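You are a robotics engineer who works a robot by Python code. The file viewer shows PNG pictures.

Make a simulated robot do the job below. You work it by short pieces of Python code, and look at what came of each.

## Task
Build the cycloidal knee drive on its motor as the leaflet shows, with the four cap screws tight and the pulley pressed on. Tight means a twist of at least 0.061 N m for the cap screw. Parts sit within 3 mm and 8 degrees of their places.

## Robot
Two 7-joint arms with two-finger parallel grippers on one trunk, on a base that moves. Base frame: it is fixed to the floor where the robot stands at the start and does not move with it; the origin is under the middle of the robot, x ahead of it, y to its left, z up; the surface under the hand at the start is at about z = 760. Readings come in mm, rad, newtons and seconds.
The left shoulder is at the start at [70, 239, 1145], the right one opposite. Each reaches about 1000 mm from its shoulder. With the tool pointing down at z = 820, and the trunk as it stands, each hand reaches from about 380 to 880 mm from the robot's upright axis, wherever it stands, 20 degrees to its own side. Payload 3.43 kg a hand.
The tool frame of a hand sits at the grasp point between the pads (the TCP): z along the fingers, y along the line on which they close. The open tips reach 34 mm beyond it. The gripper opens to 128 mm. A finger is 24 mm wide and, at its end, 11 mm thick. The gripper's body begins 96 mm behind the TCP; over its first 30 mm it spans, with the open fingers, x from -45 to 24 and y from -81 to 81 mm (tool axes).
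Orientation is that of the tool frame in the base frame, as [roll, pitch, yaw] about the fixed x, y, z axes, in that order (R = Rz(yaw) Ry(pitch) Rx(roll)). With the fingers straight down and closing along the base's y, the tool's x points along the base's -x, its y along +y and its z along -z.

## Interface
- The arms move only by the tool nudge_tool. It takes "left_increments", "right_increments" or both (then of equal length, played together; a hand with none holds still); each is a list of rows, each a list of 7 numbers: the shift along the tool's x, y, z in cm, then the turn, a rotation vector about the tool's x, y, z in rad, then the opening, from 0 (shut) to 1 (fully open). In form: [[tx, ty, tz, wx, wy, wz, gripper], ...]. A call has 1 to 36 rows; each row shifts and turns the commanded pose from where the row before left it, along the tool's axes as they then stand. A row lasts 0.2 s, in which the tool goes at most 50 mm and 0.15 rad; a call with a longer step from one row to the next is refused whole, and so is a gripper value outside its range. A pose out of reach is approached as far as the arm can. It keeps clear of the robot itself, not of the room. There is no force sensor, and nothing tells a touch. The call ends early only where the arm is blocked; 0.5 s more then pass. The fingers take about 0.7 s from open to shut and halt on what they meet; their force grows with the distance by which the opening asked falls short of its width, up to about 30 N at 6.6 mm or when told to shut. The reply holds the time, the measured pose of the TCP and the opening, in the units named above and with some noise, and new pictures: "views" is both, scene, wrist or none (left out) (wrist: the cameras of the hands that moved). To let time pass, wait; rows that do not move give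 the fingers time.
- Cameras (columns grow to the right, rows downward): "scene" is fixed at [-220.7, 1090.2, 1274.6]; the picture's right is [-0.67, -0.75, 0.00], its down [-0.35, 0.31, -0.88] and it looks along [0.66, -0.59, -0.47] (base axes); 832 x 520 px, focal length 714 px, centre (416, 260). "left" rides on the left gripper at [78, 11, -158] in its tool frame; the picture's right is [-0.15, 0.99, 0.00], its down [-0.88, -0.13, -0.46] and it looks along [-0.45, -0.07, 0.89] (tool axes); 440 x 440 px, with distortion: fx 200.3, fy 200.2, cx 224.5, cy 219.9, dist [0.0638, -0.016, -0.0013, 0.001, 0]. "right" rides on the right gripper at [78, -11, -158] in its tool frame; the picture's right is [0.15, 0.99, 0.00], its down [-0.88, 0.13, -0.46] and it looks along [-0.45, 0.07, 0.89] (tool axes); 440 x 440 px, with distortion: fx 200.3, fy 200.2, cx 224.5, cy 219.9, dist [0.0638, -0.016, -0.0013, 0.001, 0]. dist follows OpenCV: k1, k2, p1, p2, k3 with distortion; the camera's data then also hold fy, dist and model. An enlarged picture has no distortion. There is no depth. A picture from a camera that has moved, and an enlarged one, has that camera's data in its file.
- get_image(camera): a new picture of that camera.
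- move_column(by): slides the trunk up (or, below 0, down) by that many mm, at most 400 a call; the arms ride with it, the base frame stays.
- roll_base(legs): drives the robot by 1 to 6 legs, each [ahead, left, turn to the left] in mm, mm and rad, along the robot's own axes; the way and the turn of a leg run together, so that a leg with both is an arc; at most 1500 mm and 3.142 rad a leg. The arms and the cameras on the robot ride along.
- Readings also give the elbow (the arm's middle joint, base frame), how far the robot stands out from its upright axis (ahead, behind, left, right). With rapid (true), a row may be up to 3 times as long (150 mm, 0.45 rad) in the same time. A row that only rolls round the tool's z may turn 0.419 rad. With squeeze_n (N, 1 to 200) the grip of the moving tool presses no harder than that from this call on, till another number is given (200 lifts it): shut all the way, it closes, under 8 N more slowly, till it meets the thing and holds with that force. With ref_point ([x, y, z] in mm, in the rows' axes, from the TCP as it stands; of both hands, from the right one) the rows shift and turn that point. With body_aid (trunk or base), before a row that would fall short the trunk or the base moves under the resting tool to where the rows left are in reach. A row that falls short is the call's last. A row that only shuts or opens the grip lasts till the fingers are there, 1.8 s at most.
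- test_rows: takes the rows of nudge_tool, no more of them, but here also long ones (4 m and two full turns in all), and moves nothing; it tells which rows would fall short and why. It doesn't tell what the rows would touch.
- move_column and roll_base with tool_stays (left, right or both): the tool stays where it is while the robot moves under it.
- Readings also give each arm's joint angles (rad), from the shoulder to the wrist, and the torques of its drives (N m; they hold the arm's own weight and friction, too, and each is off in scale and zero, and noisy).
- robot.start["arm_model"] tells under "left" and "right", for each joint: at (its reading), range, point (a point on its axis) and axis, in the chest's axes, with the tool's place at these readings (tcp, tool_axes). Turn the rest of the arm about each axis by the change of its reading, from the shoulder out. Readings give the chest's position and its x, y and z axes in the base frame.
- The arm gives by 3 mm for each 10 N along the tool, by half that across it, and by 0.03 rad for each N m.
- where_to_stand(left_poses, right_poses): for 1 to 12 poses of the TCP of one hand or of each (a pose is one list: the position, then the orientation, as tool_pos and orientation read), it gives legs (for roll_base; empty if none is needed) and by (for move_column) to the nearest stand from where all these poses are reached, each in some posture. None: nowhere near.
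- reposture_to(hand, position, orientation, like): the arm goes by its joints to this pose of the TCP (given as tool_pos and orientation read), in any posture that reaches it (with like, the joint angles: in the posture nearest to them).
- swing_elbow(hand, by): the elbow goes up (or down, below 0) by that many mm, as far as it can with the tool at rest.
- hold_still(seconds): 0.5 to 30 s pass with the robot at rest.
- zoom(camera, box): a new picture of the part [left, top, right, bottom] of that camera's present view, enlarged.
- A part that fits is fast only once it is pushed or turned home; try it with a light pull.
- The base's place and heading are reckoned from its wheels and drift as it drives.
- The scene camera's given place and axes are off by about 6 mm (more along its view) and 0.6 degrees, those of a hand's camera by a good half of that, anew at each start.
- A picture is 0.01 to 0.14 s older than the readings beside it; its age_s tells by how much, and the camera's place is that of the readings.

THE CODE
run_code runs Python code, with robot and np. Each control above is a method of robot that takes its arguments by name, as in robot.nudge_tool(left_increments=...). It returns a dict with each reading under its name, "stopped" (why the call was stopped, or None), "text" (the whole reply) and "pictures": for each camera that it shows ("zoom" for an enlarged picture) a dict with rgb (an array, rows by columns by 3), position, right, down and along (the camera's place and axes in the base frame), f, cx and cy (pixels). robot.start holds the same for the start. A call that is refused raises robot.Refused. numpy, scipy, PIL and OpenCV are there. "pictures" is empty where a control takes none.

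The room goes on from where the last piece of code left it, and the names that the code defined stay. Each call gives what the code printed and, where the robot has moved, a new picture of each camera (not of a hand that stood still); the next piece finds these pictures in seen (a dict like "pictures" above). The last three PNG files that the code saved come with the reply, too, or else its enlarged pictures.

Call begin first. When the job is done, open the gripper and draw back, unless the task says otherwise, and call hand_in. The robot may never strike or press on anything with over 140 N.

Request:
begin()

```text
The code runs in /workdir/runs/start0.
t: 0.0
left_tool_pos: [476.0, 353.8, 1076.5]
left_orientation: [-3.139, -0.002, -3.141]
left_grip_width: 128.2
left_joint angles: [1.585, 1.07, -1.068, 2.079, 1.841, -2.011, 1.072]
left_joint torques: [14.08, -2.22, 8.32, -0.99, 0.12, -0.32, -0.02]
left_elbow: [301.4, 599.3, 1162.7]
right_tool_pos: [682.4, -70.7, 1047.6]
right_orientation: [-3.14, 0.0, 3.14]
right_grip_width: 127.9
right_joint angles: [1.672, 0.298, -1.342, 1.325, -1.541, 1.843, -2.1]
right_joint torques: [32.95, -1.16, 7.75, 0.02, -0.21, -0.78, -0.53]
right_elbow: [489.6, -333.6, 1195.1]
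trunk travel left (down, up): [-625.0, 315.0]
robot x, y, heading: [-1.1, 1.5, 0.001]
stands out: [736.0, 299.0, 685.0, 414.0]
chest position: [5.5, 1.5, 1145.0]
chest axes: [[1.0, 0.0, -0.0043], [0.0, 1.0, -0.0013], [0.0043, 0.0013, 1.0]]
at 0 s; pictures: scene, right, left
```

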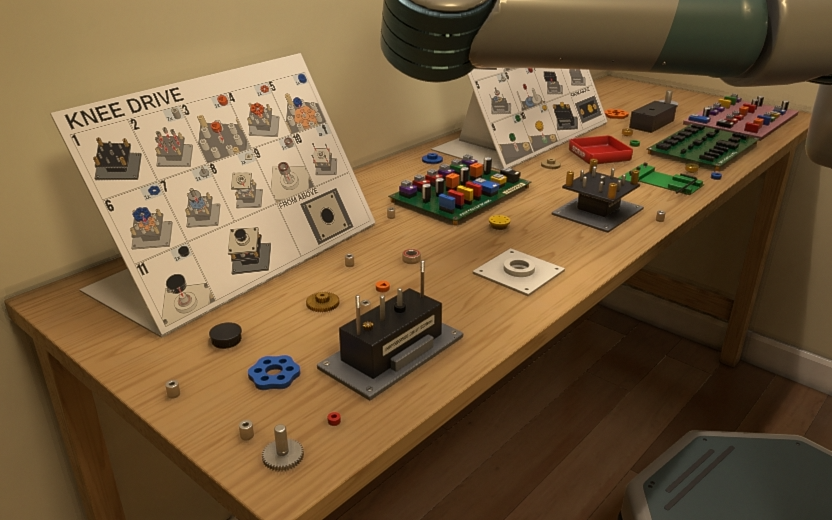

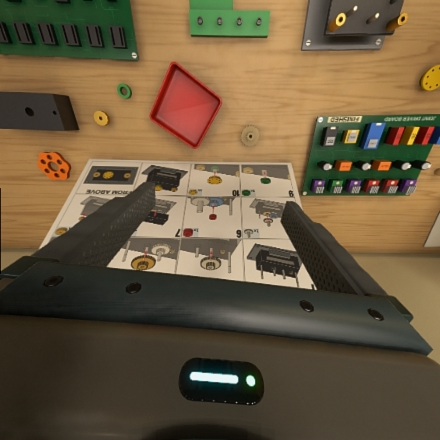

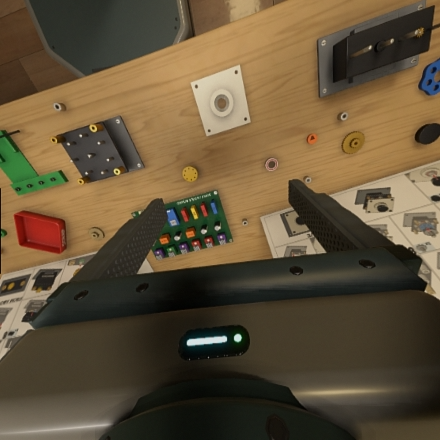

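```python
from PIL import Image
import time, json
print(robot.start.keys())
print(robot.start['arm_model'])
def save(p,name):
    Image.fromarray(np.asarray(p['rgb']).astype(np.uint8)).save(name)
r=robot.zoom(camera='scene',box=[40,40,390,350]); p=r['pictures']['zoom']; print(p['rgb'].shape, {k:v for k,v in p.items() if k!='rgb'}); save(p,'a.png')
print(r['text'])
```

```text
dict_keys(['stopped', 'text', 't', 'left_tool_pos', 'left_orientation', 'left_grip_width', 'left_joint angles', 'left_joint torques', 'left_elbow', 'right_tool_pos', 'right_orientation', 'right_grip_width', 'right_joint angles', 'right_joint torques', 'right_elbow', 'trunk travel left (down, up)', 'robot x, y, heading', 'stands out', 'chest position', 'chest axes', 'pictures', 'arm_model'])
{'left': {'at': [1.58406, 1.07058, -1.06797, 2.07921, 1.84185, -2.01027, 1.07093], 'range': [[-1.15192, 2.96706], [-0.40143, 2.56563], [-2.56563, 2.56563], [0.03491, 2.51327], [-2.86234, 2.86234], [-2.00713, 2.00713], [-3.00197, 3.00197]], 'point': [[65.1, 161.9, 0.8], [65.1, 238.0, 0.9], [126.7, 350.8, 2.2], [295.3, 600.2, 21.2], [367.5, 532.9, 75.3], [466.1, 351.0, 173.2], [466.5, 351.1, 118.2]], 'axis': [[0.0, -1.0, -0.0013], [-0.0175, -0.0013, 0.9998], [-0.4795, -0.8775, -0.0095], [0.4381, -0.23, -0.869], [-0.4307, 0.7948, -0.4275], [-0.8775, -0.4795, -0.0074], [-0.0076, -0.0015, 1.0]], 'slides': [False, False, False, False, False, False, False], 'tcp': [467.9, 351.3, -62.8], 'tool_axes': [[-1.0, -0.0003, -0.0076], [-0.0003, 1.0, 0.0015], [0.0076, 0.0015, -1.0]]}, 'right': {'at': [1.67133, 0.29775, -1.34146, 1.3247, -1.54165, 1.84289, -2.09928], 'range': [[-1.15192, 2.96706], [-0.40143, 2.56563], [-2.56563, 2.56563], [0.03491, 2.51327], [-2.86234, 2.86234], [-2.00713, 2.00713], [-3.00197, 3.00197]], 'point':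 [[65.1, -164.7, 0.4], [65.1, -240.9, 0.3], [187.3, -278.6, 13.1], [480.9, -336.2, 51.4], [561.1, -263.4, 82.0], [671.9, -73.1, 144.6], [672.3, -73.0, 89.6]], 'axis': [[0.0, -1.0, -0.0013], [0.1046, 0.0012, -0.9945], [0.9508, -0.2934, 0.0996], [-0.1681, -0.2185, 0.9612], [0.484, 0.8312, 0.2736], [-0.8633, 0.5047, -0.006], [0.0077, 0.0013, -1.0]], 'slides': [False, False, False, False, False, False, False], 'tcp': [673.7, -72.8, -91.4], 'tool_axes': [[-1.0, 0.0005, -0.0077], [0.0005, 1.0, 0.0013], [0.0077, 0.0013, -1.0]]}}
(520, 832, 3) {'position': array([-220.7, 1090.2, 1274.6]), 'right': array([-0.6657, -0.7462,  0.    ]), 'down': array([-0.3508,  0.313 , -0.8826]), 'along': array([ 0.6586, -0.5876, -0.4702]), 'f': 1198.3, 'cx': 697.8, 'cy': 369.0, 'age_s': 0.094}
1.68 times; it has an f, cx and cy of its own
at 0 s; pictures: a.png
```

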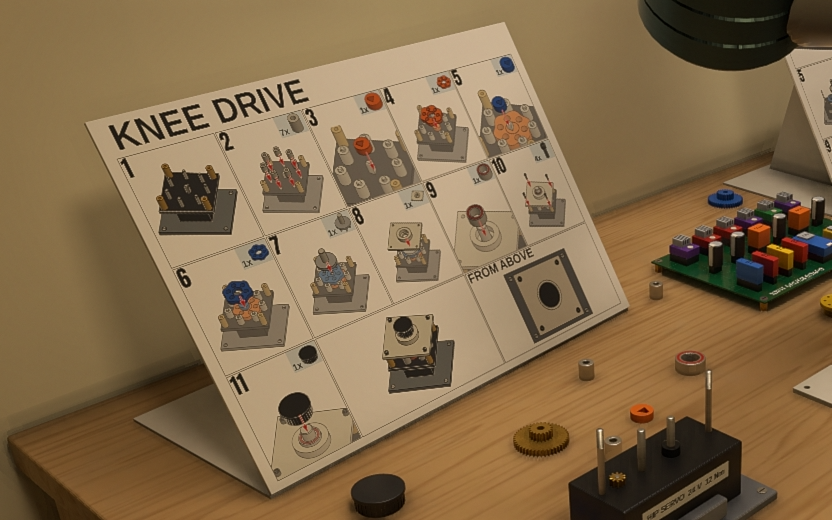

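```python
def zoom(cam,box,name=None):
    r=robot.zoom(camera=cam,box=[int(b) for b in box]); p=r['pictures']['zoom']
    if name: save(p,name)
    return p
p=zoom('scene',[65,100,205,190],'a.png')
p=zoom('scene',[185,70,325,160],'b.png')
p=zoom('scene',[100,170,240,260],'c.png')
```

```text
at 0 s; pictures: a.png, b.png, c.png
```

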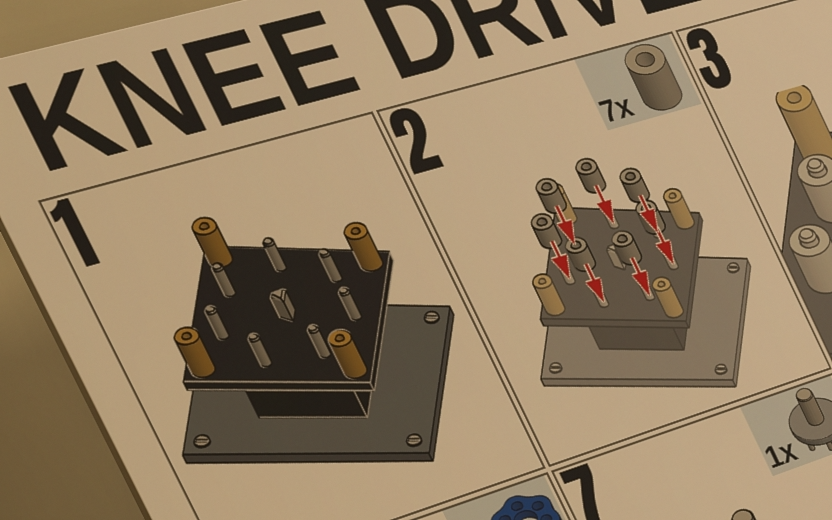

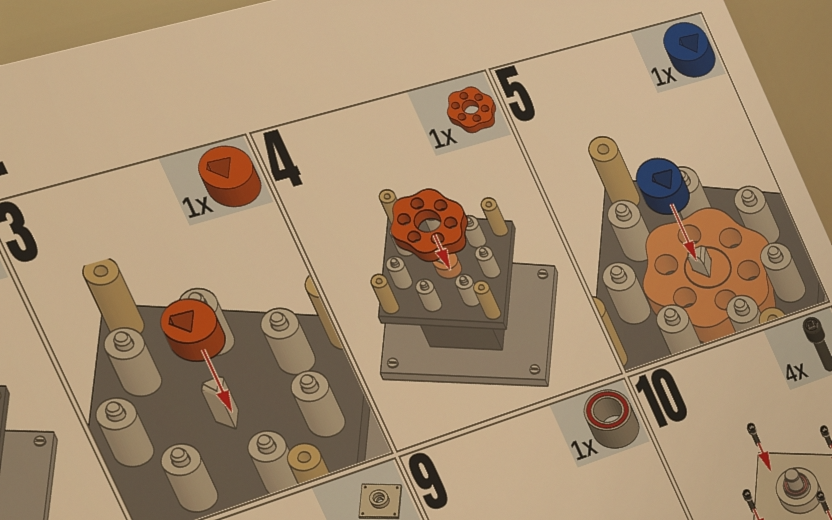

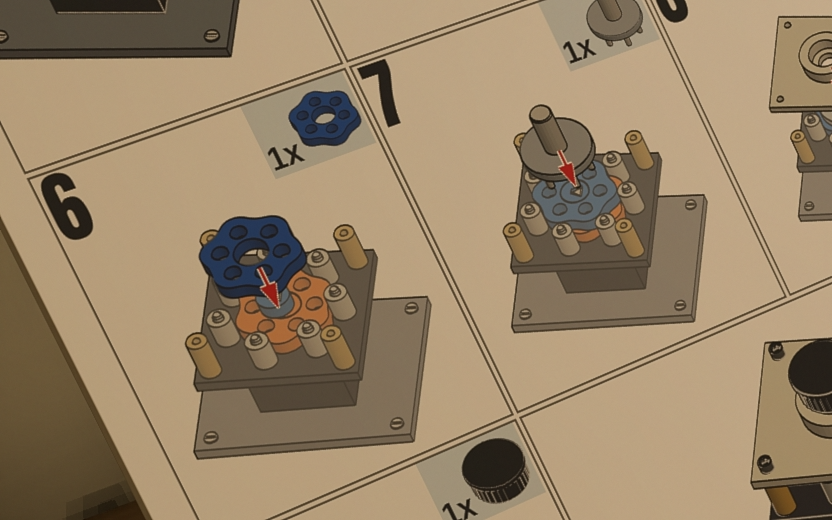

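```python
p=zoom('scene',[215,120,355,210],'a.png')
p=zoom('scene',[130,235,280,330],'b.png')
p=zoom('scene',[215,180,375,280],'c.png')
```

```text
at 0 s; pictures: a.png, b.png, c.png
```

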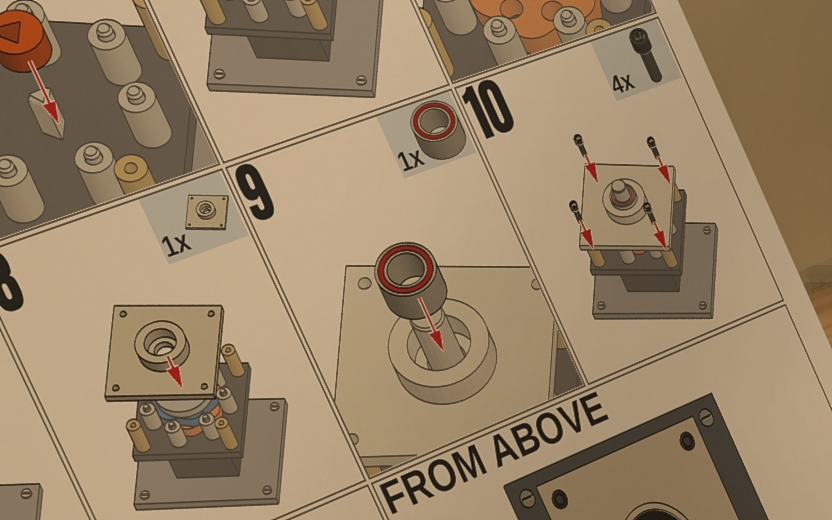

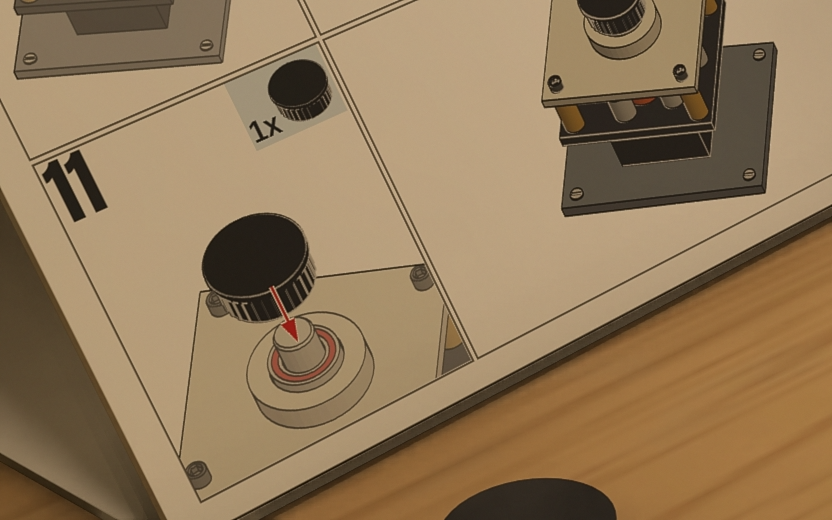

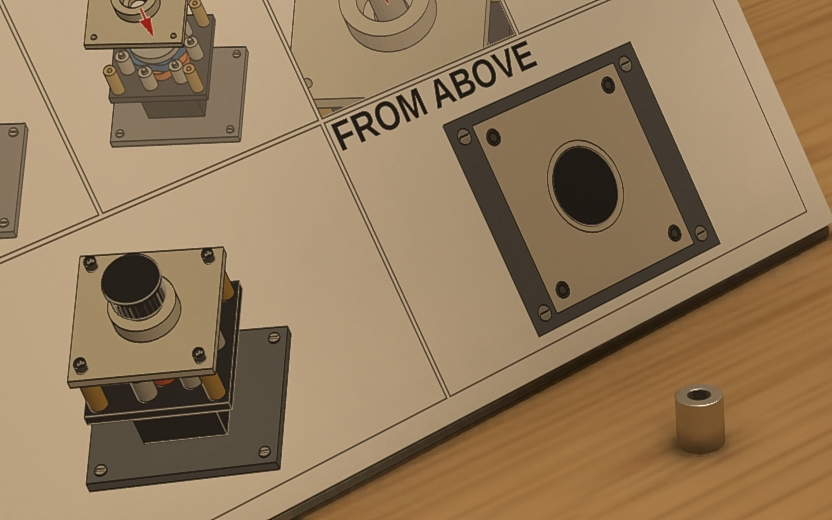

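```python
p=zoom('scene',[140,290,480,500],'a.png')
p=zoom('scene',[330,150,690,350],'b.png')
p=zoom('scene',[540,60,820,235],'c.png')
```

```text
at 0 s; pictures: a.png, b.png, c.png
```

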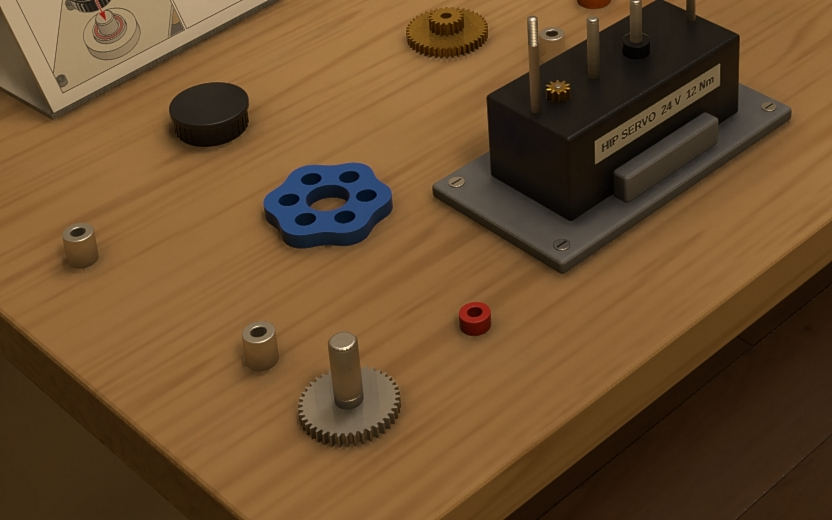

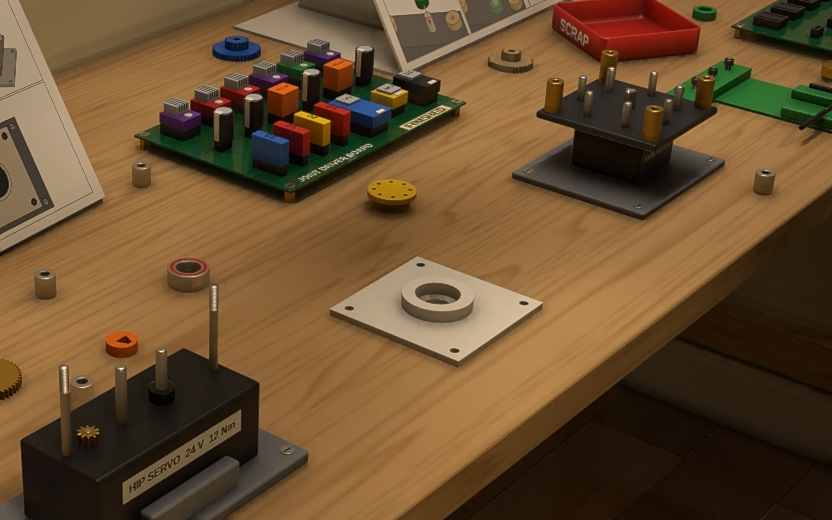

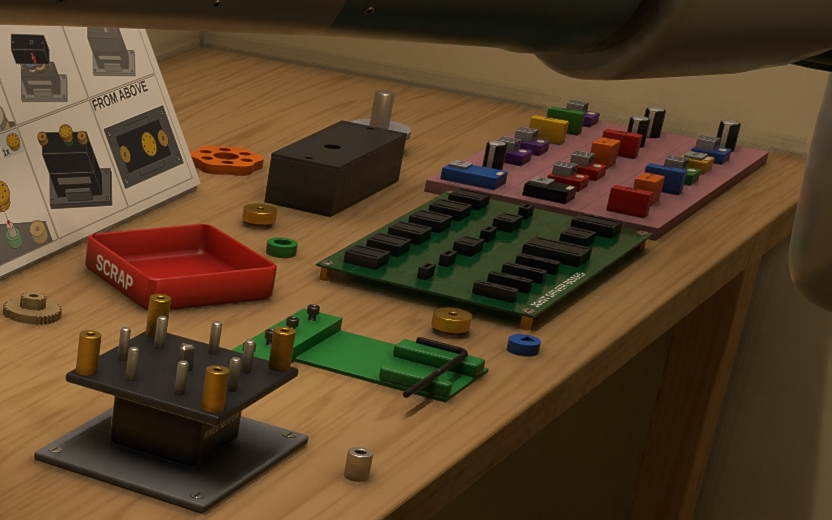

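```python
import cv2
from scipy.spatial.transform import Rotation as Rot
np.set_printoptions(precision=3,suppress=True,linewidth=150)
for c in robot.start['pictures']:
    print(c,{k:v for k,v in robot.start['pictures'][c].items() if k!='rgb'})
def ray(p,u,v):
    if 'dist' in p and p['dist'] is not None:
        K=np.array([[p['f'],0,p['cx']],[0,p.get('fy',p['f']),p['cy']],[0,0,1.]])
        x,y=cv2.undistortPoints(np.array([[[u,v]]],float),K,np.array(p['dist'],float))[0,0]
    else:
        x=(u-p['cx'])/p['f']; y=(v-p['cy'])/p['f']
    d=np.array(p['along'])+x*np.array(p['right'])+y*np.array(p['down'])
    return np.array(p['position'],float), d/np.linalg.norm(d)
def bp(p,u,v,z):
    o,d=ray(p,u,v); return o+d*(z-o[2])/d[2]
def proj(p,X):
    X=np.atleast_2d(np.array(X,float))-np.array(p['position'])
    c=np.stack([X@np.array(p['right']),X@np.array(p['down']),X@np.array(p['along'])],1)
    if 'dist' in p and p['dist'] is not None:
        K=np.array([[p['f'],0,p['cx']],[0,p.get('fy',p['f']),p['cy']],[0,0,1.]])
        return cv2.projectPoints(c,np.zeros(3),np.zeros(3),K,np.array(p['dist'],float))[0][:,0]
    return np.stack([p['cx']+p['f']*c[:,0]/c[:,2],p['cy']+p['f']*c[:,1]/c[:,2]],1)
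S=robot.start['pictures']['scene']
for n,(u,v) in dict(motor=(597,215),cover=(519,271),r1=(172,394),r2=(246,435),r3=(349,264),r4=(391,216),r5=(660,219),r6=(366,308),brg=(411,260),ocam=(383,289),bdisc=(274,376),pulley=(226,340),bcam=(716,177),odisc=(617,115),flange=(668,105),key=(687,187),screws=(636,170),c1=(7,302),c2=(810,113),e=(330,505)).items():
    print(n,bp(S,u,v,760))
p=zoom('left',[0,80,180,260],'a.png')
p=zoom('right',[160,0,440,150],'b.png')
p=zoom('left',[220,30,440,230],'c.png')
```

```text
scene {'position': array([-220.7, 1090.2, 1274.6]), 'right': array([-0.666, -0.746,  0.   ]), 'down': array([-0.351,  0.313, -0.883]), 'along': array([ 0.659, -0.588, -0.47 ]), 'f': 714.3, 'cx': 416.0, 'cy': 260.0, 'age_s': 0.094}
right {'position': array([ 604.5,  -81.8, 1205.9]), 'right': array([-0.146,  0.989, -0.002]), 'down': array([0.881, 0.131, 0.455]), 'along': array([ 0.45 ,  0.065, -0.891]), 'f': 200.3, 'cx': 224.5, 'cy': 219.9, 'fy': 200.2, 'dist': array([ 0.064, -0.016, -0.001,  0.001,  0.   ]), 'model': 'radial', 'age_s': 0.032}
left {'position': array([ 399.5,  365.1, 1234.6]), 'right': array([ 0.146,  0.989, -0.002]), 'down': array([ 0.881, -0.129,  0.455]), 'along': array([ 0.45 , -0.068, -0.89 ]), 'f': 200.3, 'cx': 224.5, 'cy': 219.9, 'fy': 200.2, 'dist': array([ 0.064, -0.016, -0.001,  0.001,  0.   ]), 'model': 'radial', 'age_s': 0.028}
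motor [414.815 101.702 760.   ]
cover [371.989 355.856 760.   ]
r1 [443.169 868.434 760.   ]
r2 [327.378 840.316 760.   ]
r3 [558.092 531.506 760.   ]
r4 [649.902 371.495 760.   ]
r5 [332.902  34.772 760.   ]
r6 [441.732 590.348 760.   ]
brg [505.19  452.831 760.   ]
ocam [465.842 540.632 760.   ]
bdisc [394.918 764.405 760.   ]
pulley [499.482 770.019 760.   ]
bcam [ 366.867 -221.856  760.   ]
odisc [ 738.507 -432.394  760.   ]
flange [ 702.338 -606.375  760.   ]
key [ 377.711 -132.233  760.   ]
screws [ 492.825 -138.067  760.   ]
c1 [783.813 950.307 760.   ]
c2 [ 427.712 -806.546  760.   ]
e [191.037 830.277 760.   ]
at 0 s; pictures: a.png, b.png, c.png
```

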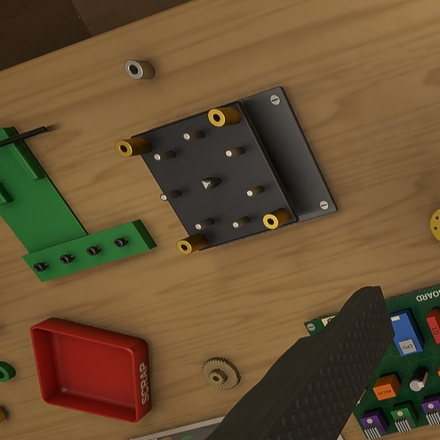

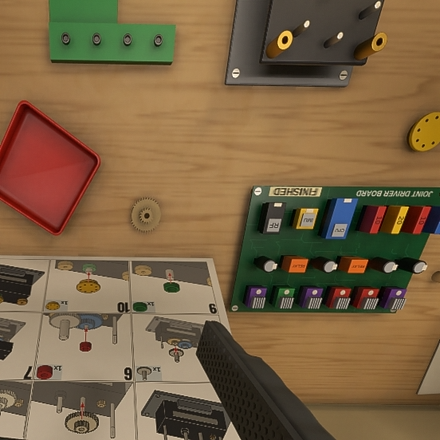

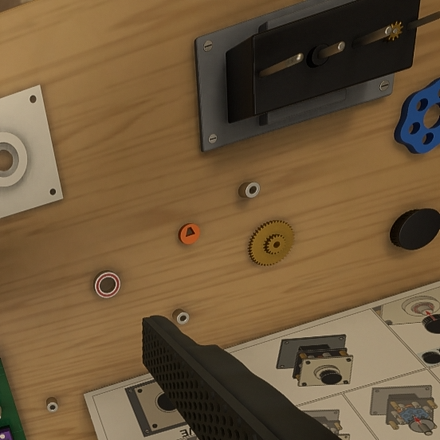

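```python
rs=[robot.hold_still(seconds=0.5) for i in range(8)]
print(rs[0]['text'])
for k in ['left_tool_pos','left_orientation','right_tool_pos','right_orientation','left_joint angles','left_joint torques','left_grip_width','chest position','robot x, y, heading']:
    a=np.array([r[k] for r in rs]); print(k); print(a.T if a.ndim>1 else a)
r=robot.get_image(camera='left'); print(r['text']); print(r.keys())
print(repr(rs[0]['left_orientation']), repr(r['pictures']['left']['right'].tolist()), r['pictures']['left']['position'].tolist(), r['pictures']['left']['dist'].tolist())
```

```text
t: 0.5
left_tool_pos: [475.9, 353.6, 1076.4]
left_orientation: [-3.139, -0.002, -3.141]
left_grip_width: 128.2
left_joint angles: [1.583, 1.07, -1.068, 2.079, 1.843, -2.009, 1.072]
left_joint torques: [13.77, -2.31, 8.18, -1.04, 0.11, -0.28, -0.02]
left_elbow: [301.4, 599.3, 1162.7]
right_tool_pos: [682.4, -71.0, 1047.6]
right_orientation: [-3.14, -0.002, 3.14]
right_grip_width: 127.9
right_joint angles: [1.672, 0.298, -1.342, 1.325, -1.541, 1.845, -2.1]
right_joint torques: [33.86, -0.96, 7.71, -0.21, -0.2, -0.77, -0.45]
right_elbow: [489.6, -333.6, 1195.1]
trunk travel left (down, up): [-625.0, 315.0]
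robot x, y, heading: [-1.1, 1.5, 0.001]
stands out: [736.0, 299.0, 685.0, 414.0]
chest position: [5.5, 1.5, 1145.0]
chest axes: [[1.0, 0.0, -0.0043], [0.0, 1.0, -0.0012], [0.0043, 0.0012, 1.0]]
left_tool_pos
[[ 475.9  475.9  475.9  475.9  475.9  475.9  475.9  475.9]
 [ 353.6  353.5  353.5  353.5  353.5  353.5  353.5  353.5]
 [1076.4 1076.3 1076.3 1076.3 1076.3 1076.3 1076.3 1076.3]]
left_orientation
[[-3.139 -3.139 -3.139 -3.139 -3.139 -3.139 -3.139 -3.139]
 [-0.002 -0.002 -0.002 -0.002 -0.002 -0.002 -0.002 -0.002]
 [-3.141 -3.141 -3.141 -3.141 -3.141 -3.141 -3.141 -3.141]]
right_tool_pos
[[ 682.4  682.3  682.3  682.3  682.3  682.3  682.3  682.3]
 [ -71.   -71.1  -71.1  -71.1  -71.1  -71.1  -71.1  -71.1]
 [1047.6 1047.7 1047.6 1047.6 1047.6 1047.6 1047.6 1047.6]]
right_orientation
[[-3.14  -3.14  -3.14  -3.14  -3.14  -3.14  -3.14  -3.14 ]
 [-0.002 -0.002 -0.002 -0.002 -0.002 -0.002 -0.002 -0.002]
 [ 3.14   3.14   3.14   3.14   3.14   3.14   3.14   3.14 ]]
left_joint angles
[[ 1.583  1.583  1.583  1.583  1.583  1.583  1.583  1.583]
 [ 1.07   1.07   1.07   1.07   1.07   1.07   1.07   1.07 ]
 [-1.068 -1.068 -1.068 -1.068 -1.068 -1.068 -1.068 -1.068]
 [ 2.079  2.079  2.079  2.079  2.079  2.079  2.079  2.079]
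 [ 1.843  1.843  1.843  1.843  1.843  1.843  1.843  1.843]
 [-2.009 -2.009 -2.009 -2.009 -2.009 -2.009 -2.009 -2.009]
 [ 1.072  1.072  1.072  1.072  1.072  1.072  1.072  1.072]]
left_joint torques
[[13.77 14.05 14.2  14.12 14.15 14.14 14.21 14.  ]
 [-2.31 -2.06 -1.83 -1.68 -1.63 -1.79 -1.81 -1.93]
 [ 8.18  8.24  8.3   8.16  8.24  8.26  8.22  8.13]
 [-1.04 -1.04 -0.94 -0.94 -0.95 -0.96 -0.94 -1.07]
 [ 0.11  0.12  0.12  0.12  0.1   0.12  0.12  0.13]
 [-0.28 -0.31 -0.29 -0.3  -0.29 -0.29 -0.31 -0.32]
 [-0.02 -0.02 -0.04  0.01 -0.04 -0.04  0.   -0.01]]
left_grip_width
[128.2 128.2 128.2 128.2 128.2 128.2 128.2 128.2]
chest position
[[   5.5    5.5    5.5    5.5    5.5    5.5    5.5    5.5]
 [   1.5    1.5    1.5    1.5    1.5    1.5    1.5    1.5]
 [1145.  1145.  1145.  1145.  1145.  1145.  1145.  1145. ]]
robot x, y, heading
[[-1.1   -1.1   -1.1   -1.1   -1.1   -1.1   -1.1   -1.1  ]
 [ 1.5    1.5    1.5    1.5    1.5    1.5    1.5    1.5  ]
 [ 0.001  0.001  0.001  0.001  0.001  0.001  0.001  0.001]]
taken
dict_keys(['stopped', 'text', 'taken', 'pictures'])
[-3.139, -0.002, -3.141] [0.1455, 0.9894, -0.0029] [399.5, 364.9, 1234.5] [0.0638, -0.016, -0.0013, 0.001, 0.0]
at 4 s; pictures: scene
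```

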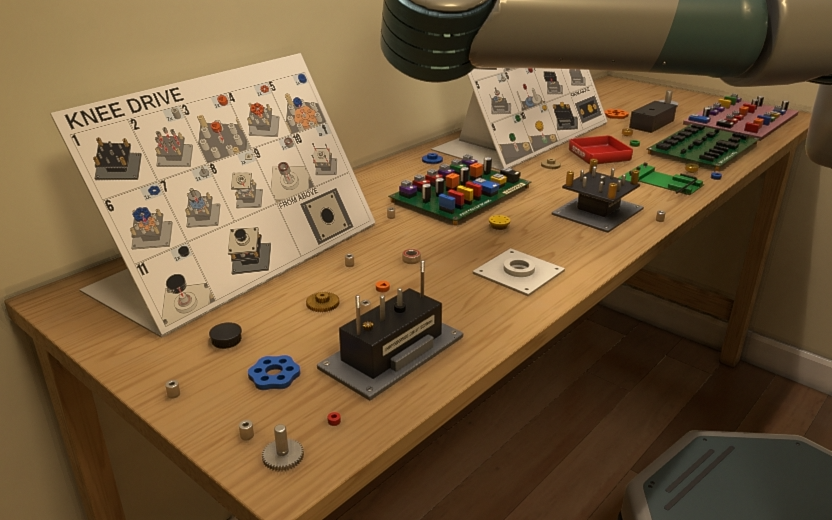

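```python
lib = r'''
import numpy as np, cv2, time, pickle
from PIL import Image, ImageDraw
from scipy.spatial.transform import Rotation as Rot
R0=np.diag([-1.,1.,-1.])
def Rz(a): return Rot.from_euler('z',a,degrees=True).as_matrix()
def Ry(a): return Rot.from_euler('y',a,degrees=True).as_matrix()
def Rx(a): return Rot.from_euler('x',a,degrees=True).as_matrix()
def down(yaw=0,tilt=0): return Rz(yaw)@R0@Ry(tilt)
def e2R(e): return Rot.from_euler('xyz',e).as_matrix()
def R2e(R): return Rot.from_matrix(R).as_euler('xyz')
def rv(R): return Rot.from_matrix(R).as_rotvec()
def upd(r):
    if 'left_tool_pos' in r: ST['r']=r
    return r
def pose(h):
    r=ST['r']; return np.array(r[h+'_tool_pos'],float), e2R(r[h+'_orientation'])
def joints(h): return np.array(ST['r'][h+'_joint angles'])
def torq(h): return np.array(ST['r'][h+'_joint torques'])
def width(h): return ST['r'][h+'_grip_width']
def yaw_of(R):
    M=R@R0.T; return np.degrees(np.arctan2(-M[0,1],M[1,1]))
def mkrows(p0,Ra,p1,Rb,g,step=30.,rstep=0.12,nmin=1):
    w=rv(Ra.T@Rb); d=np.array(p1,float)-p0
    n=int(max(nmin,np.ceil(np.linalg.norm(d)/step-1e-9),np.ceil(np.linalg.norm(w)/rstep-1e-9)))
    rows=[]; R=Ra.copy(); dR=Rot.from_rotvec(w/n).as_matrix()
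    for i in range(n):
        rows.append([float(x) for x in list(R.T@d/n/10)+list(w/n)+[g]]); R=R@dR
    return rows
def hold(s=0.5): return upd(robot.hold_still(seconds=s))
'''
open('lib1.py','w').write(lib); ST={}; exec(lib); hold()
def test(h,p,R):
    p0,Ra=pose(h); rows=mkrows(p0,Ra,p,R,1.0,step=100,rstep=0.5)
    return robot.test_rows(**{h+'_increments':rows})['text']
print(test('left',[430,100,900],down(0)))
print(test('left',[443,868,800],down(30)))
print(test('left',[327,840,800],down(30)))
print(test('right',[430,100,900],down(0)))
print(test('right',[700,-600,800],down(-20)))
print(test('right',[333,35,790],down(0)))
print(test('right',[367,-220,790],down(0)))
```

```text
every row is in reach
every row is in reach
every row is in reach
every row is in reach
every row is in reach
every row is in reach
every row is in reach
at 5 s; pictures: scene
```

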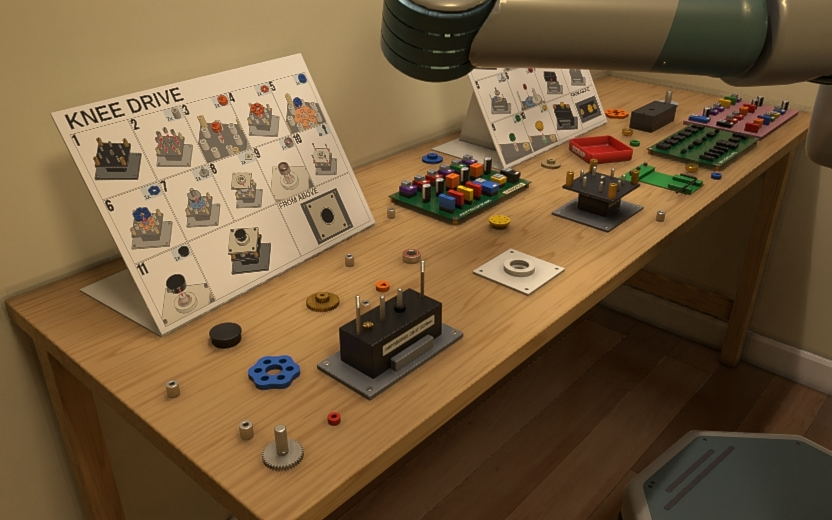

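```python
for n,(u,v) in dict(LA=(162,335),LB=(375,225),Lback=(81,289),L2A=(507,168),L2B=(607,122),L2back=(433,148)).items(): print(n,bp(S,u,v,760))
lib2 = r'''
CMD={}; GR={'left':1.0,'right':1.0}
def resync(h): 
    p,R=pose(h); CMD[h]=[p,R]
def applyrows(p,R,rows):
    for r in rows:
        p=p+R@np.array(r[:3])*10; R=R@Rot.from_rotvec(r[3:6]).as_matrix()
    return p,R
def send(h,rows,**kw):
    out=None
    for i in range(0,len(rows),36):
        ch=rows[i:i+36]
        out=upd(robot.nudge_tool(**{h+'_increments':ch},**kw))
        CMD[h]=list(applyrows(*CMD[h],ch)); GR[h]=ch[-1][6]
        if out['stopped'] or 'short' in out['text']:
            print('!! STOP',out['stopped'],out['text'][:400]); resync(h); out['bad']=True; return out
    out['bad']=False
    return out
def err(h):
    p,R=pose(h); return p-CMD[h][0], np.degrees(rv(R@CMD[h][1].T))
def mv(h,p=None,R=None,g=None,step=30.,rstep=0.12,d=None,nmin=1,**kw):
    p0,Ra=CMD[h]
    if p is None: p=p0
    if d is not None: p=np.array(p,float)+np.array(d,float)
    if R is None: R=Ra
    if g is None: g=GR[h]
    return send(h,mkrows(p0,Ra,np.array(p,float),R,g,step,rstep,nmin),**kw)
def st(h):
    p,R=pose(h); e=err(h); print(h,'p',p,'yaw %.1f'%yaw_of(R),'z',R[:,2],'err',e[0],e[1],'w',width(h),'q',joints(h))
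def img(cam): return robot.get_image(camera=cam)['pictures'][cam]
'''
open('lib2.py','w').write(lib2); exec(lib2); resync('left'); resync('right')
r=mv('right',[520,-120,1047],down(0)); print(r['text']); st('right')
r=mv('right',[470,-130,960],down(0)); st('right')
```

```text
LA [564.162 825.626 760.   ]
LB [639.872 415.114 760.   ]
Lback [752.06 861.46 760.  ]
L2A [672.716  46.666 760.   ]
L2B [ 720.923 -365.245  760.   ]
L2back [861.445  75.246 760.   ]
t: 7.0
left_tool_pos: [475.9, 353.3, 1076.4]
left_orientation: [-3.139, -0.002, -3.141]
left_grip_width: 128.2
left_joint angles: [1.585, 1.07, -1.068, 2.077, 1.843, -2.011, 1.07]
left_joint torques: [14.26, -1.36, 8.23, -0.99, 0.16, -0.3, -0.01]
left_elbow: [300.7, 599.0, 1163.0]
right_tool_pos: [520.4, -122.0, 1044.0]
right_orientation: [-3.14, -0.002, 3.14]
right_grip_width: 127.9
right_joint angles: [1.756, 0.574, -1.419, 1.977, -1.328, 1.74, -1.707]
right_joint torques: [28.31, -1.72, 8.12, -1.34, -0.13, -0.81, -0.5]
right_elbow: [440.5, -444.9, 1215.7]
right joints allow a turn about the tool's z of: [5.236, -1.222]
trunk travel left (down, up): [-625.0, 315.0]
robot x, y, heading: [-1.1, 1.5, 0.001]
stands out: [566.0, 299.0, 685.0, 516.0]
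chest position: [4.3, 0.6, 1143.7]
chest axes: [[1.0, 0.0, -0.0039], [0.0, 1.0, -0.0009], [0.0039, 0.0009, 1.0]]
right p [ 520.4 -122.  1044. ] yaw -0.1 z [-0.002 -0.002 -1.   ] err [ 0.4 -2.  -3. ] [-0.091  0.115 -0.091] w 127.9 q [ 1.756  0.574 -1.419  1.977 -1.328  1.74  -1.707]
right p [ 470.4 -132.9  960.4] yaw -0.1 z [-0.    -0.002 -1.   ] err [ 0.4 -2.9  0.4] [-0.091  0.    -0.091] w 127.9 q [ 1.648  0.635 -1.487  2.196 -1.447  1.641 -1.574]
at 8 s; pictures: scene, right
```

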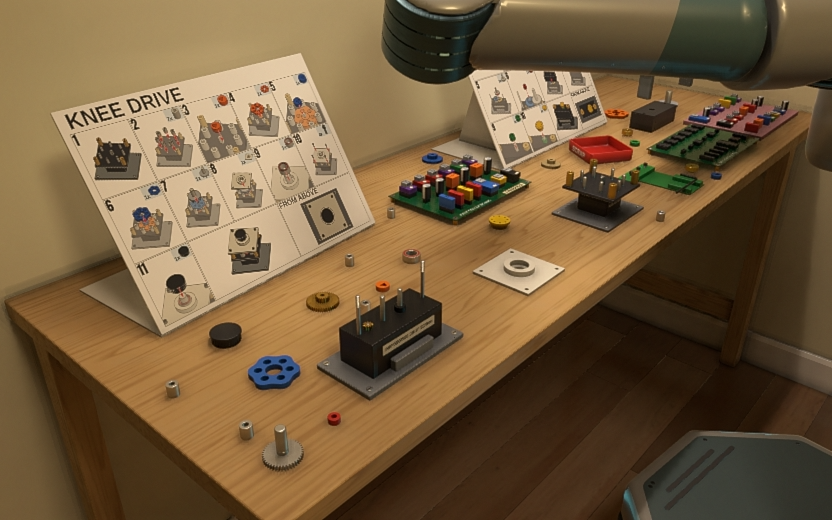

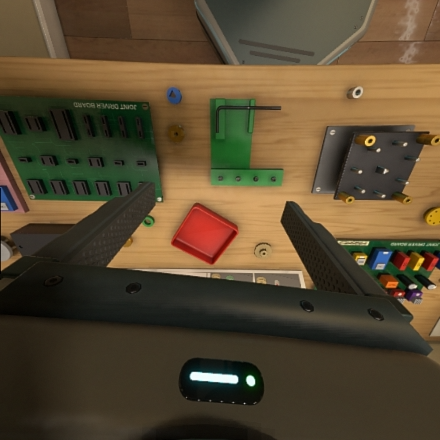

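```python
hold(1.0); st('right')
for i in range(3):
    mv('right',d=[0,0,0]); st('right')
for d in ([0,1,0],[0,1,0],[0,0.5,0],[0,0.3,0],[0,-0.3,0],[0,-0.5,0],[0.5,0,0],[-0.5,0,0],[0,0,-0.5],[0,0,0.5],[0,0,-20],[0,0,20]):
    mv('right',d=d); a=pose('right')[0]; hold(0.5); print(d,a,pose('right')[0],CMD['right'][0],np.round(err('right')[1],2))
```

```text
right p [ 470.3 -132.6  960.2] yaw -0.1 z [-0.002 -0.002 -1.   ] err [ 0.3 -2.6  0.2] [-0.091  0.115 -0.091] w 127.9 q [ 1.648  0.634 -1.487  2.194 -1.447  1.641 -1.574]
right p [ 470.3 -132.6  960.2] yaw -0.1 z [-0.002 -0.002 -1.   ] err [ 0.3 -2.6  0.2] [-0.091  0.115 -0.091] w 127.9 q [ 1.648  0.634 -1.487  2.194 -1.447  1.641 -1.574]
right p [ 470.3 -132.6  960.2] yaw -0.1 z [-0.002 -0.002 -1.   ] err [ 0.3 -2.6  0.2] [-0.091  0.115 -0.091] w 127.9 q [ 1.648  0.634 -1.487  2.194 -1.447  1.641 -1.574]
right p [ 470.3 -132.6  960.2] yaw -0.1 z [-0.002 -0.002 -1.   ] err [ 0.3 -2.6  0.2] [-0.091  0.115 -0.091] w 127.9 q [ 1.648  0.634 -1.487  2.194 -1.447  1.641 -1.574]
[0, 1, 0] [ 471.9 -130.1  960.8] [ 471.9 -130.1  960.8] [ 470. -129.  960.] [-0.09  0.11 -0.09]
[0, 1, 0] [ 469.5 -127.8  961. ] [ 469.4 -127.7  961.1] [ 470. -128.  960.] [-0.09  0.11 -0.09]
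[0, 0.5, 0] [ 469.4 -127.7  961.1] [ 469.4 -127.7  961. ] [ 470.  -127.5  960. ] [-0.09  0.11 -0.09]
[0, 0.3, 0] [ 468.3 -128.   959.4] [ 468.2 -127.9  959.3] [ 470.  -127.2  960. ] [-0.09  0.11 -0.09]
[0, -0.3, 0] [ 467.3 -128.2  958.6] [ 467.3 -128.2  958.7] [ 470.  -127.5  960. ] [-0.09  0.11 -0.09]
[0, -0.5, 0] [ 469.3 -130.   959.4] [ 469.6 -129.7  959.8] [ 470. -128.  960.] [-0.09  0.11 -0.09]
[0.5, 0, 0] [ 469.7 -129.7  959.8] [ 470.7 -129.2  959.2] [ 470.5 -128.   960. ] [-0.09  0.11 -0.09]
[-0.5, 0, 0] [ 470.3 -127.2  960.6] [ 470.6 -127.5  960.8] [ 470. -128.  960.] [-0.09  0.11 -0.09]
[0, 0, -0.5] [ 470.1 -129.6  959.2] [ 470.  -129.6  959.1] [ 470.  -128.   959.5] [-0.09  0.11 -0.09]
[0, 0, 0.5] [ 469.9 -129.7  959.1] [ 469.1 -129.8  960. ] [ 470. -128.  960.] [-0.09  0.11 -0.09]
[0, 0, -20] [ 469.2 -128.6  939.7] [ 468.9 -128.5  939.9] [ 470. -128.  940.] [-0.09  0.11  0.03]
[0, 0, 20] [ 468.9 -129.6  961.8] [ 468.8 -129.7  961.8] [ 470. -128.  960.] [-0.15  0.17  0.03]
at 22 s; pictures: scene
```

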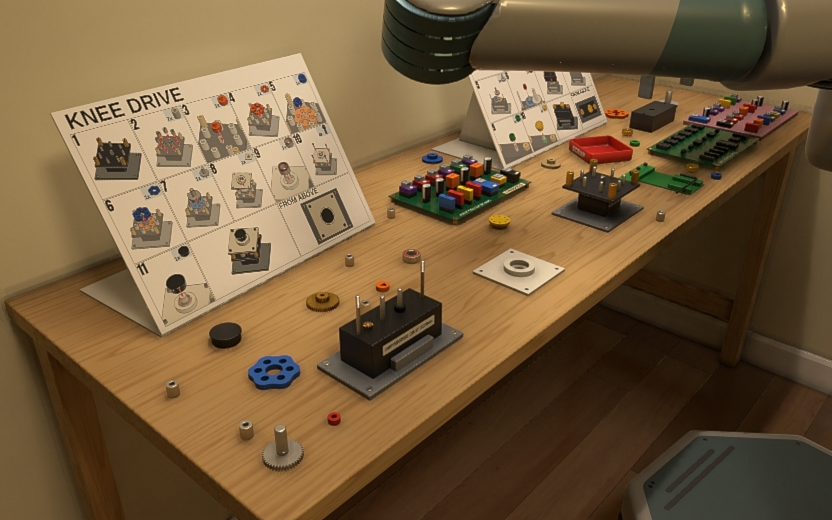

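```python
def gray(p): return cv2.cvtColor(np.asarray(p['rgb']).astype(np.uint8),cv2.COLOR_RGB2GRAY).astype(np.float32)
box=[195,90,295,190]
p0=zoom('right',box,'a.png'); print({k:v for k,v in p0.items() if k!='rgb'})
def shift(pa,pb):
    M=np.eye(2,3,dtype=np.float32)
    cc,M=cv2.findTransformECC(cv2.GaussianBlur(gray(pa),(0,0),1.5),cv2.GaussianBlur(gray(pb),(0,0),1.5),M,cv2.MOTION_EUCLIDEAN,(3,200,1e-6))
    c=np.array([220,220,1.]); return M@c-c[:2]
X0=bp(p0,220,220,765); D=np.linalg.norm(X0-p0['position']); print(X0,D)
c0=CMD['right'][0].copy(); m0=pose('right')[0]
for d in ([0,0,0],[0,1,0],[0,1,0],[0,0.5,0],[0,0.3,0],[0,-0.3,0],[0,-0.5,0],[0,-2,0],[0.5,0,0],[0.5,0,0],[-0.5,0,0],[-0.5,0,0],[0,0,-20],[0,0,20],[0,20,0],[0,-20,0],[0,-20,0],[0,20,0]):
    mv('right',d=d); hold(0.5)
    if np.linalg.norm(CMD['right'][0]-c0)>10: continue
    p=zoom('right',box); s=shift(p0,p); Xs=bp(p0,220-s[0],220-s[1],765)-X0
    print('cmd',CMD['right'][0]-c0,'read',pose('right')[0]-m0,'seen',Xs[:2],'campos',p['position']-p0['position'], joints('right'))
```

```text
{'position': array([ 390.6, -141.4, 1120.7]), 'right': array([-0.147,  0.989, -0.004]), 'down': array([0.881, 0.133, 0.455]), 'along': array([ 0.45 ,  0.064, -0.89 ]), 'f': 888.1, 'cx': 130.4, 'cy': 566.3, 'age_s': 0.029}
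[ 421.288 -104.171  765.   ] 358.9571171977147
cmd [0. 0. 0.] read [ 0.   0.  -0.1] seen [-0.13   0.358] campos [0. 0. 0.] [ 1.644  0.632 -1.477  2.201 -1.443  1.648 -1.566]
cmd [0. 1. 0.] read [-0.2  0.1 -0.2] seen [0.164 1.388] campos [ 0.6  0.7 -0.8] [ 1.642  0.628 -1.477  2.199 -1.445  1.648 -1.564]
cmd [0. 2. 0.] read [-0.7  0.9 -1. ] seen [-0.298  2.417] campos [-1.8  1.7  0.2] [ 1.644  0.627 -1.477  2.199 -1.445  1.648 -1.56 ]
cmd [0.  2.5 0. ] read [-0.1  1.9 -2. ] seen [0.757 2.845] campos [ 1.   3.6 -0.8] [ 1.642  0.625 -1.478  2.196 -1.447  1.648 -1.562]
cmd [0.  2.8 0. ] read [ 1.6  2.5 -2.6] seen [0.273 3.451] campos [ 0.1  2.2 -1.7] [ 1.641  0.623 -1.478  2.197 -1.449  1.646 -1.56 ]
cmd [0.  2.5 0. ] read [ 1.6  2.5 -2.6] seen [0.292 3.45 ] campos [ 0.1  2.2 -1.7] [ 1.641  0.623 -1.478  2.197 -1.449  1.646 -1.56 ]
cmd [0. 2. 0.] read [ 1.6  2.5 -2.5] seen [0.23  3.824] campos [ 0.1  2.2 -1.7] [ 1.641  0.623 -1.478  2.197 -1.449  1.646 -1.56 ]
cmd [0. 0. 0.] read [-0.3  0.8 -1.5] seen [-0.175  1.703] campos [ 0.2  1.9 -0.5] [ 1.641  0.627 -1.477  2.199 -1.447  1.648 -1.562]
cmd [0.5 0.  0. ] read [-0.3  0.8 -1.5] seen [-0.144  1.751] campos [ 0.2  2.  -0.6] [ 1.641  0.627 -1.477  2.199 -1.447  1.648 -1.562]
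cmd [1. 0. 0.] read [ 0.1  0.9 -1.5] seen [1.017 1.059] campos [ 0.1  0.8 -0.4] [ 1.642  0.628 -1.477  2.197 -1.447  1.648 -1.566]
cmd [0.5 0.  0. ] read [-0.3  1.5 -1.2] seen [0.649 1.695] campos [ 1.2  2.5 -0.7] [ 1.642  0.627 -1.477  2.197 -1.445  1.648 -1.564]
cmd [0. 0. 0.] read [-0.3  1.5 -1.2] seen [0.672 1.716] campos [ 1.2  2.5 -0.7] [ 1.642  0.627 -1.477  2.197 -1.445  1.648 -1.564]
cmd [0. 0. 0.] read [ 1.8  3.2 -0.4] seen [0.875 3.001] campos [ 1.2  3.  -1. ] [ 1.637  0.625 -1.484  2.197 -1.456  1.642 -1.562]
cmd [0. 0. 0.] read [-0.7  1.  -0.1] seen [1.125 2.544] campos [-1.4  1.1  0.4] [ 1.632  0.63  -1.477  2.204 -1.459  1.642 -1.562]
cmd [0. 0. 0.] read [-1.2  1.5 -2.2] seen [0.292 2.312] campos [-1.8 -0.4 -2.7] [ 1.623  0.632 -1.471  2.208 -1.464  1.646 -1.559]
at 41 s; pictures: scene, a.png
```

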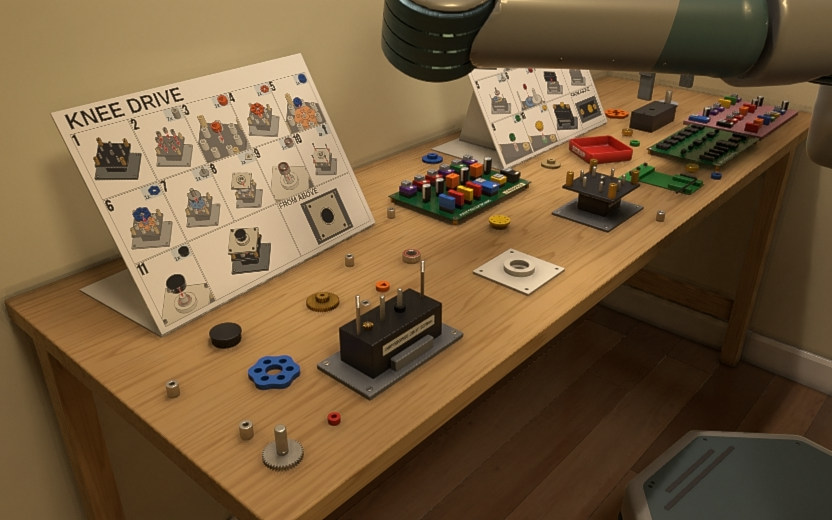

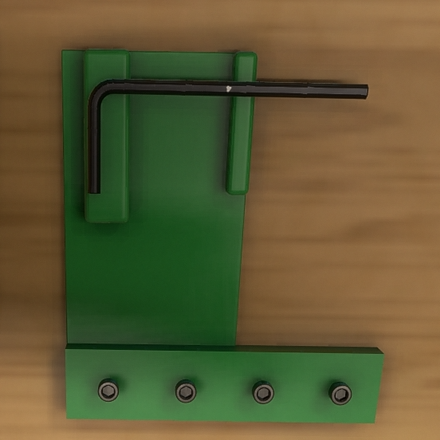

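```python
mv('right',[540,-450,960],down(-8)); st('right')
p=img('right'); save(p,'a.png'); PR1=p
PR2=zoom('right',[0,100,220,320],'b.png')
PR3=zoom('right',[180,100,400,320],'c.png')
```

```text
right p [ 537.3 -452.9  958.4] yaw -8.1 z [ 0.     0.008 -1.   ] err [-2.7 -2.9 -1.6] [ 0.439 -0.004 -0.056] w 127.9 q [ 1.593  1.218 -1.463  1.866 -1.522  1.686 -2.351]
at 44 s; pictures: scene, right, a.png, b.png, c.png
```

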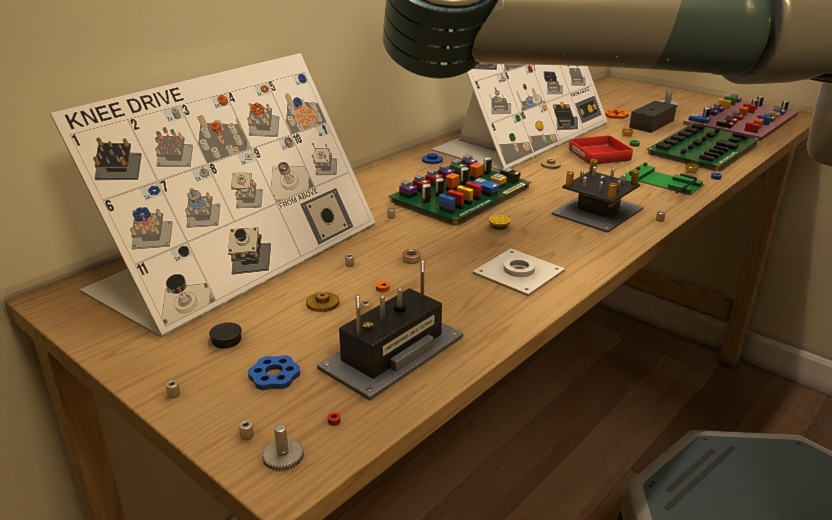

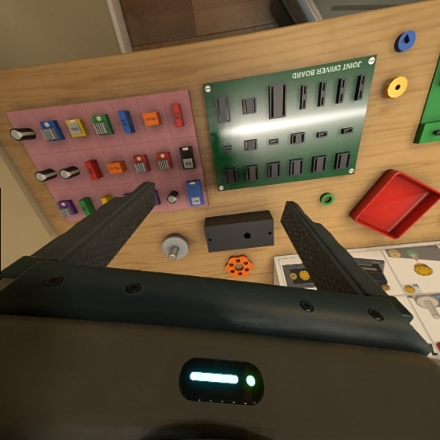

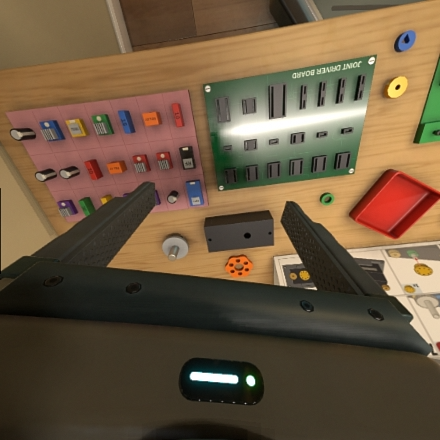

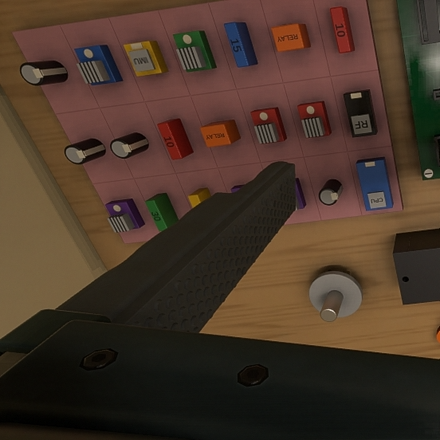

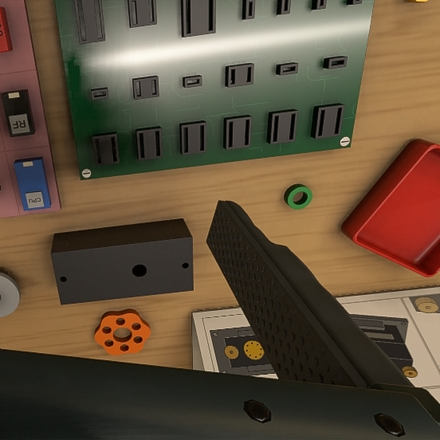

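```python
print(bp(PR1,175,245,772),bp(PR1,239,266,768),bp(PR1,404,41,768))
resync('right')
mv('right',[720,-560,960],down(-8)); st('right')
p=img('right'); PR4=p
PR5=zoom('right',[130,100,330,260],'b.png')
```

```text
[ 691.762 -552.592  772.   ] [ 749.523 -418.698  768.   ] [ 375.577 -222.13   768.   ]
right p [ 723.8 -555.7  963.2] yaw -7.9 z [ 0.    -0.007 -1.   ] err [3.8 4.3 3.2] [-0.382 -0.004  0.059] w 127.9 q [ 1.614  0.822 -1.464  0.853 -1.646  1.689 -2.976]
at 46 s; pictures: scene, right, b.png
```

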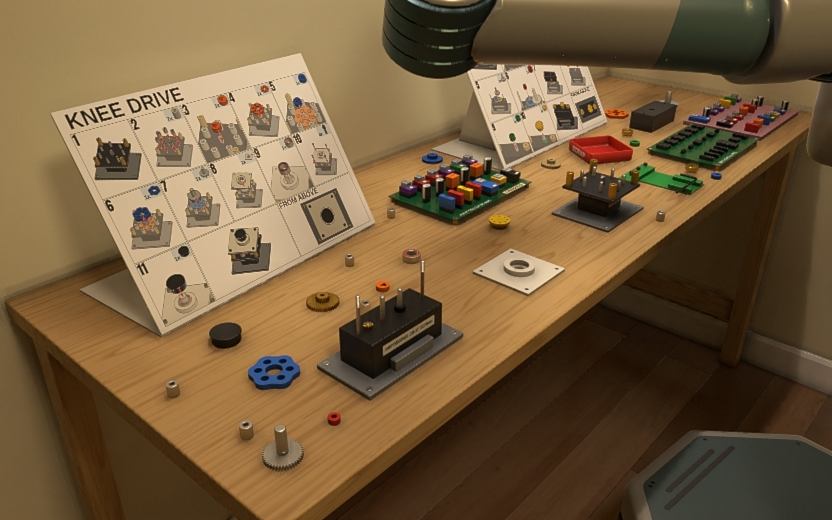

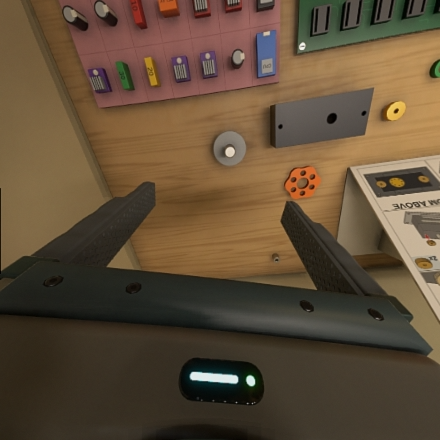

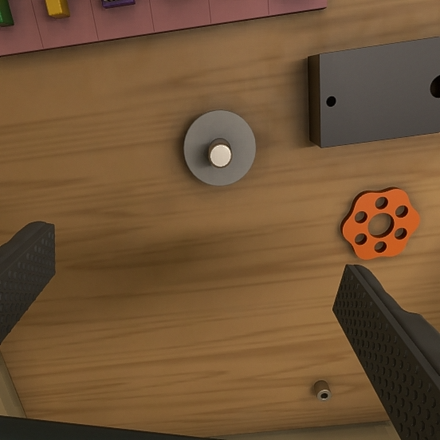

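```python
print('r7',bp(PR5,324,394,775),'fl',bp(PR5,220,148,775),'od',bp(PR5,382,223,768))
# restore the tracked command
pm=np.array([537.3,-452.9,958.4]); Rm=Rot.from_rotvec(np.radians([0.439,-0.004,-0.056])).as_matrix()@down(-8)
CMD['right']=[np.array([540,-450,960.])+down(-8)@Rm.T@(np.array([720,-560,960.])-pm), down(-8)@Rm.T@down(-8)]
st('right')
print(robot.where_to_stand(right_poses=[[920,-460,800]+list(R2e(down(-8)))])['text'])
mv('right',[540,-450,960],down(-8)); st('right')
mv('right',[470,-130,960],down(0)); st('right')
mv('left',[440,420,1000],down(0)); st('left')
mv('right',[440,90,920],down(0)); st('right')
```

```text
r7 [ 917.468 -443.893  775.   ] fl [ 692.146 -548.761  775.   ] od [ 749.729 -416.371  768.   ]
right p [ 723.8 -555.7  963.2] yaw -7.9 z [ 0.    -0.007 -1.   ] err [0.995 1.206 0.793] [ 0.057 -0.008  0.003] w 127.9 q [ 1.614  0.822 -1.464  0.853 -1.646  1.689 -2.976]
legs: [[300.0, 0.0, 0.0]]
by: 0.0
right p [ 538.6 -448.   959.8] yaw -8.1 z [ 0.005 -0.002 -1.   ] err [-1.4  2.  -0.2] [-0.13  -0.271 -0.056] w 127.9 q [ 1.587  1.208 -1.45   1.873 -1.529  1.693 -2.337]
right p [ 468.6 -130.4  960. ] yaw -0.0 z [ 0.     0.004 -1.   ] err [-1.4 -0.4 -0. ] [ 0.206 -0.    -0.034] w 127.9 q [ 1.613  0.635 -1.482  2.204 -1.478  1.639 -1.569]
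left p [ 440.3  419.8 1000.9] yaw 0.0 z [ 0.002  0.004 -1.   ] err [ 0.3 -0.2  0.9] [ 0.206 -0.115  0.034] w 128.2 q [ 1.522  1.326 -1.229  2.189  1.728 -1.815  0.878]
right p [441.6  89.  920.4] yaw -0.0 z [ 0.     0.002 -1.   ] err [ 1.6 -1.   0.4] [ 0.091 -0.    -0.034] w 127.9 q [ 1.559  0.093 -1.539  1.943 -1.574  1.6   -1.292]
at 56 s; pictures: scene, right, left
```

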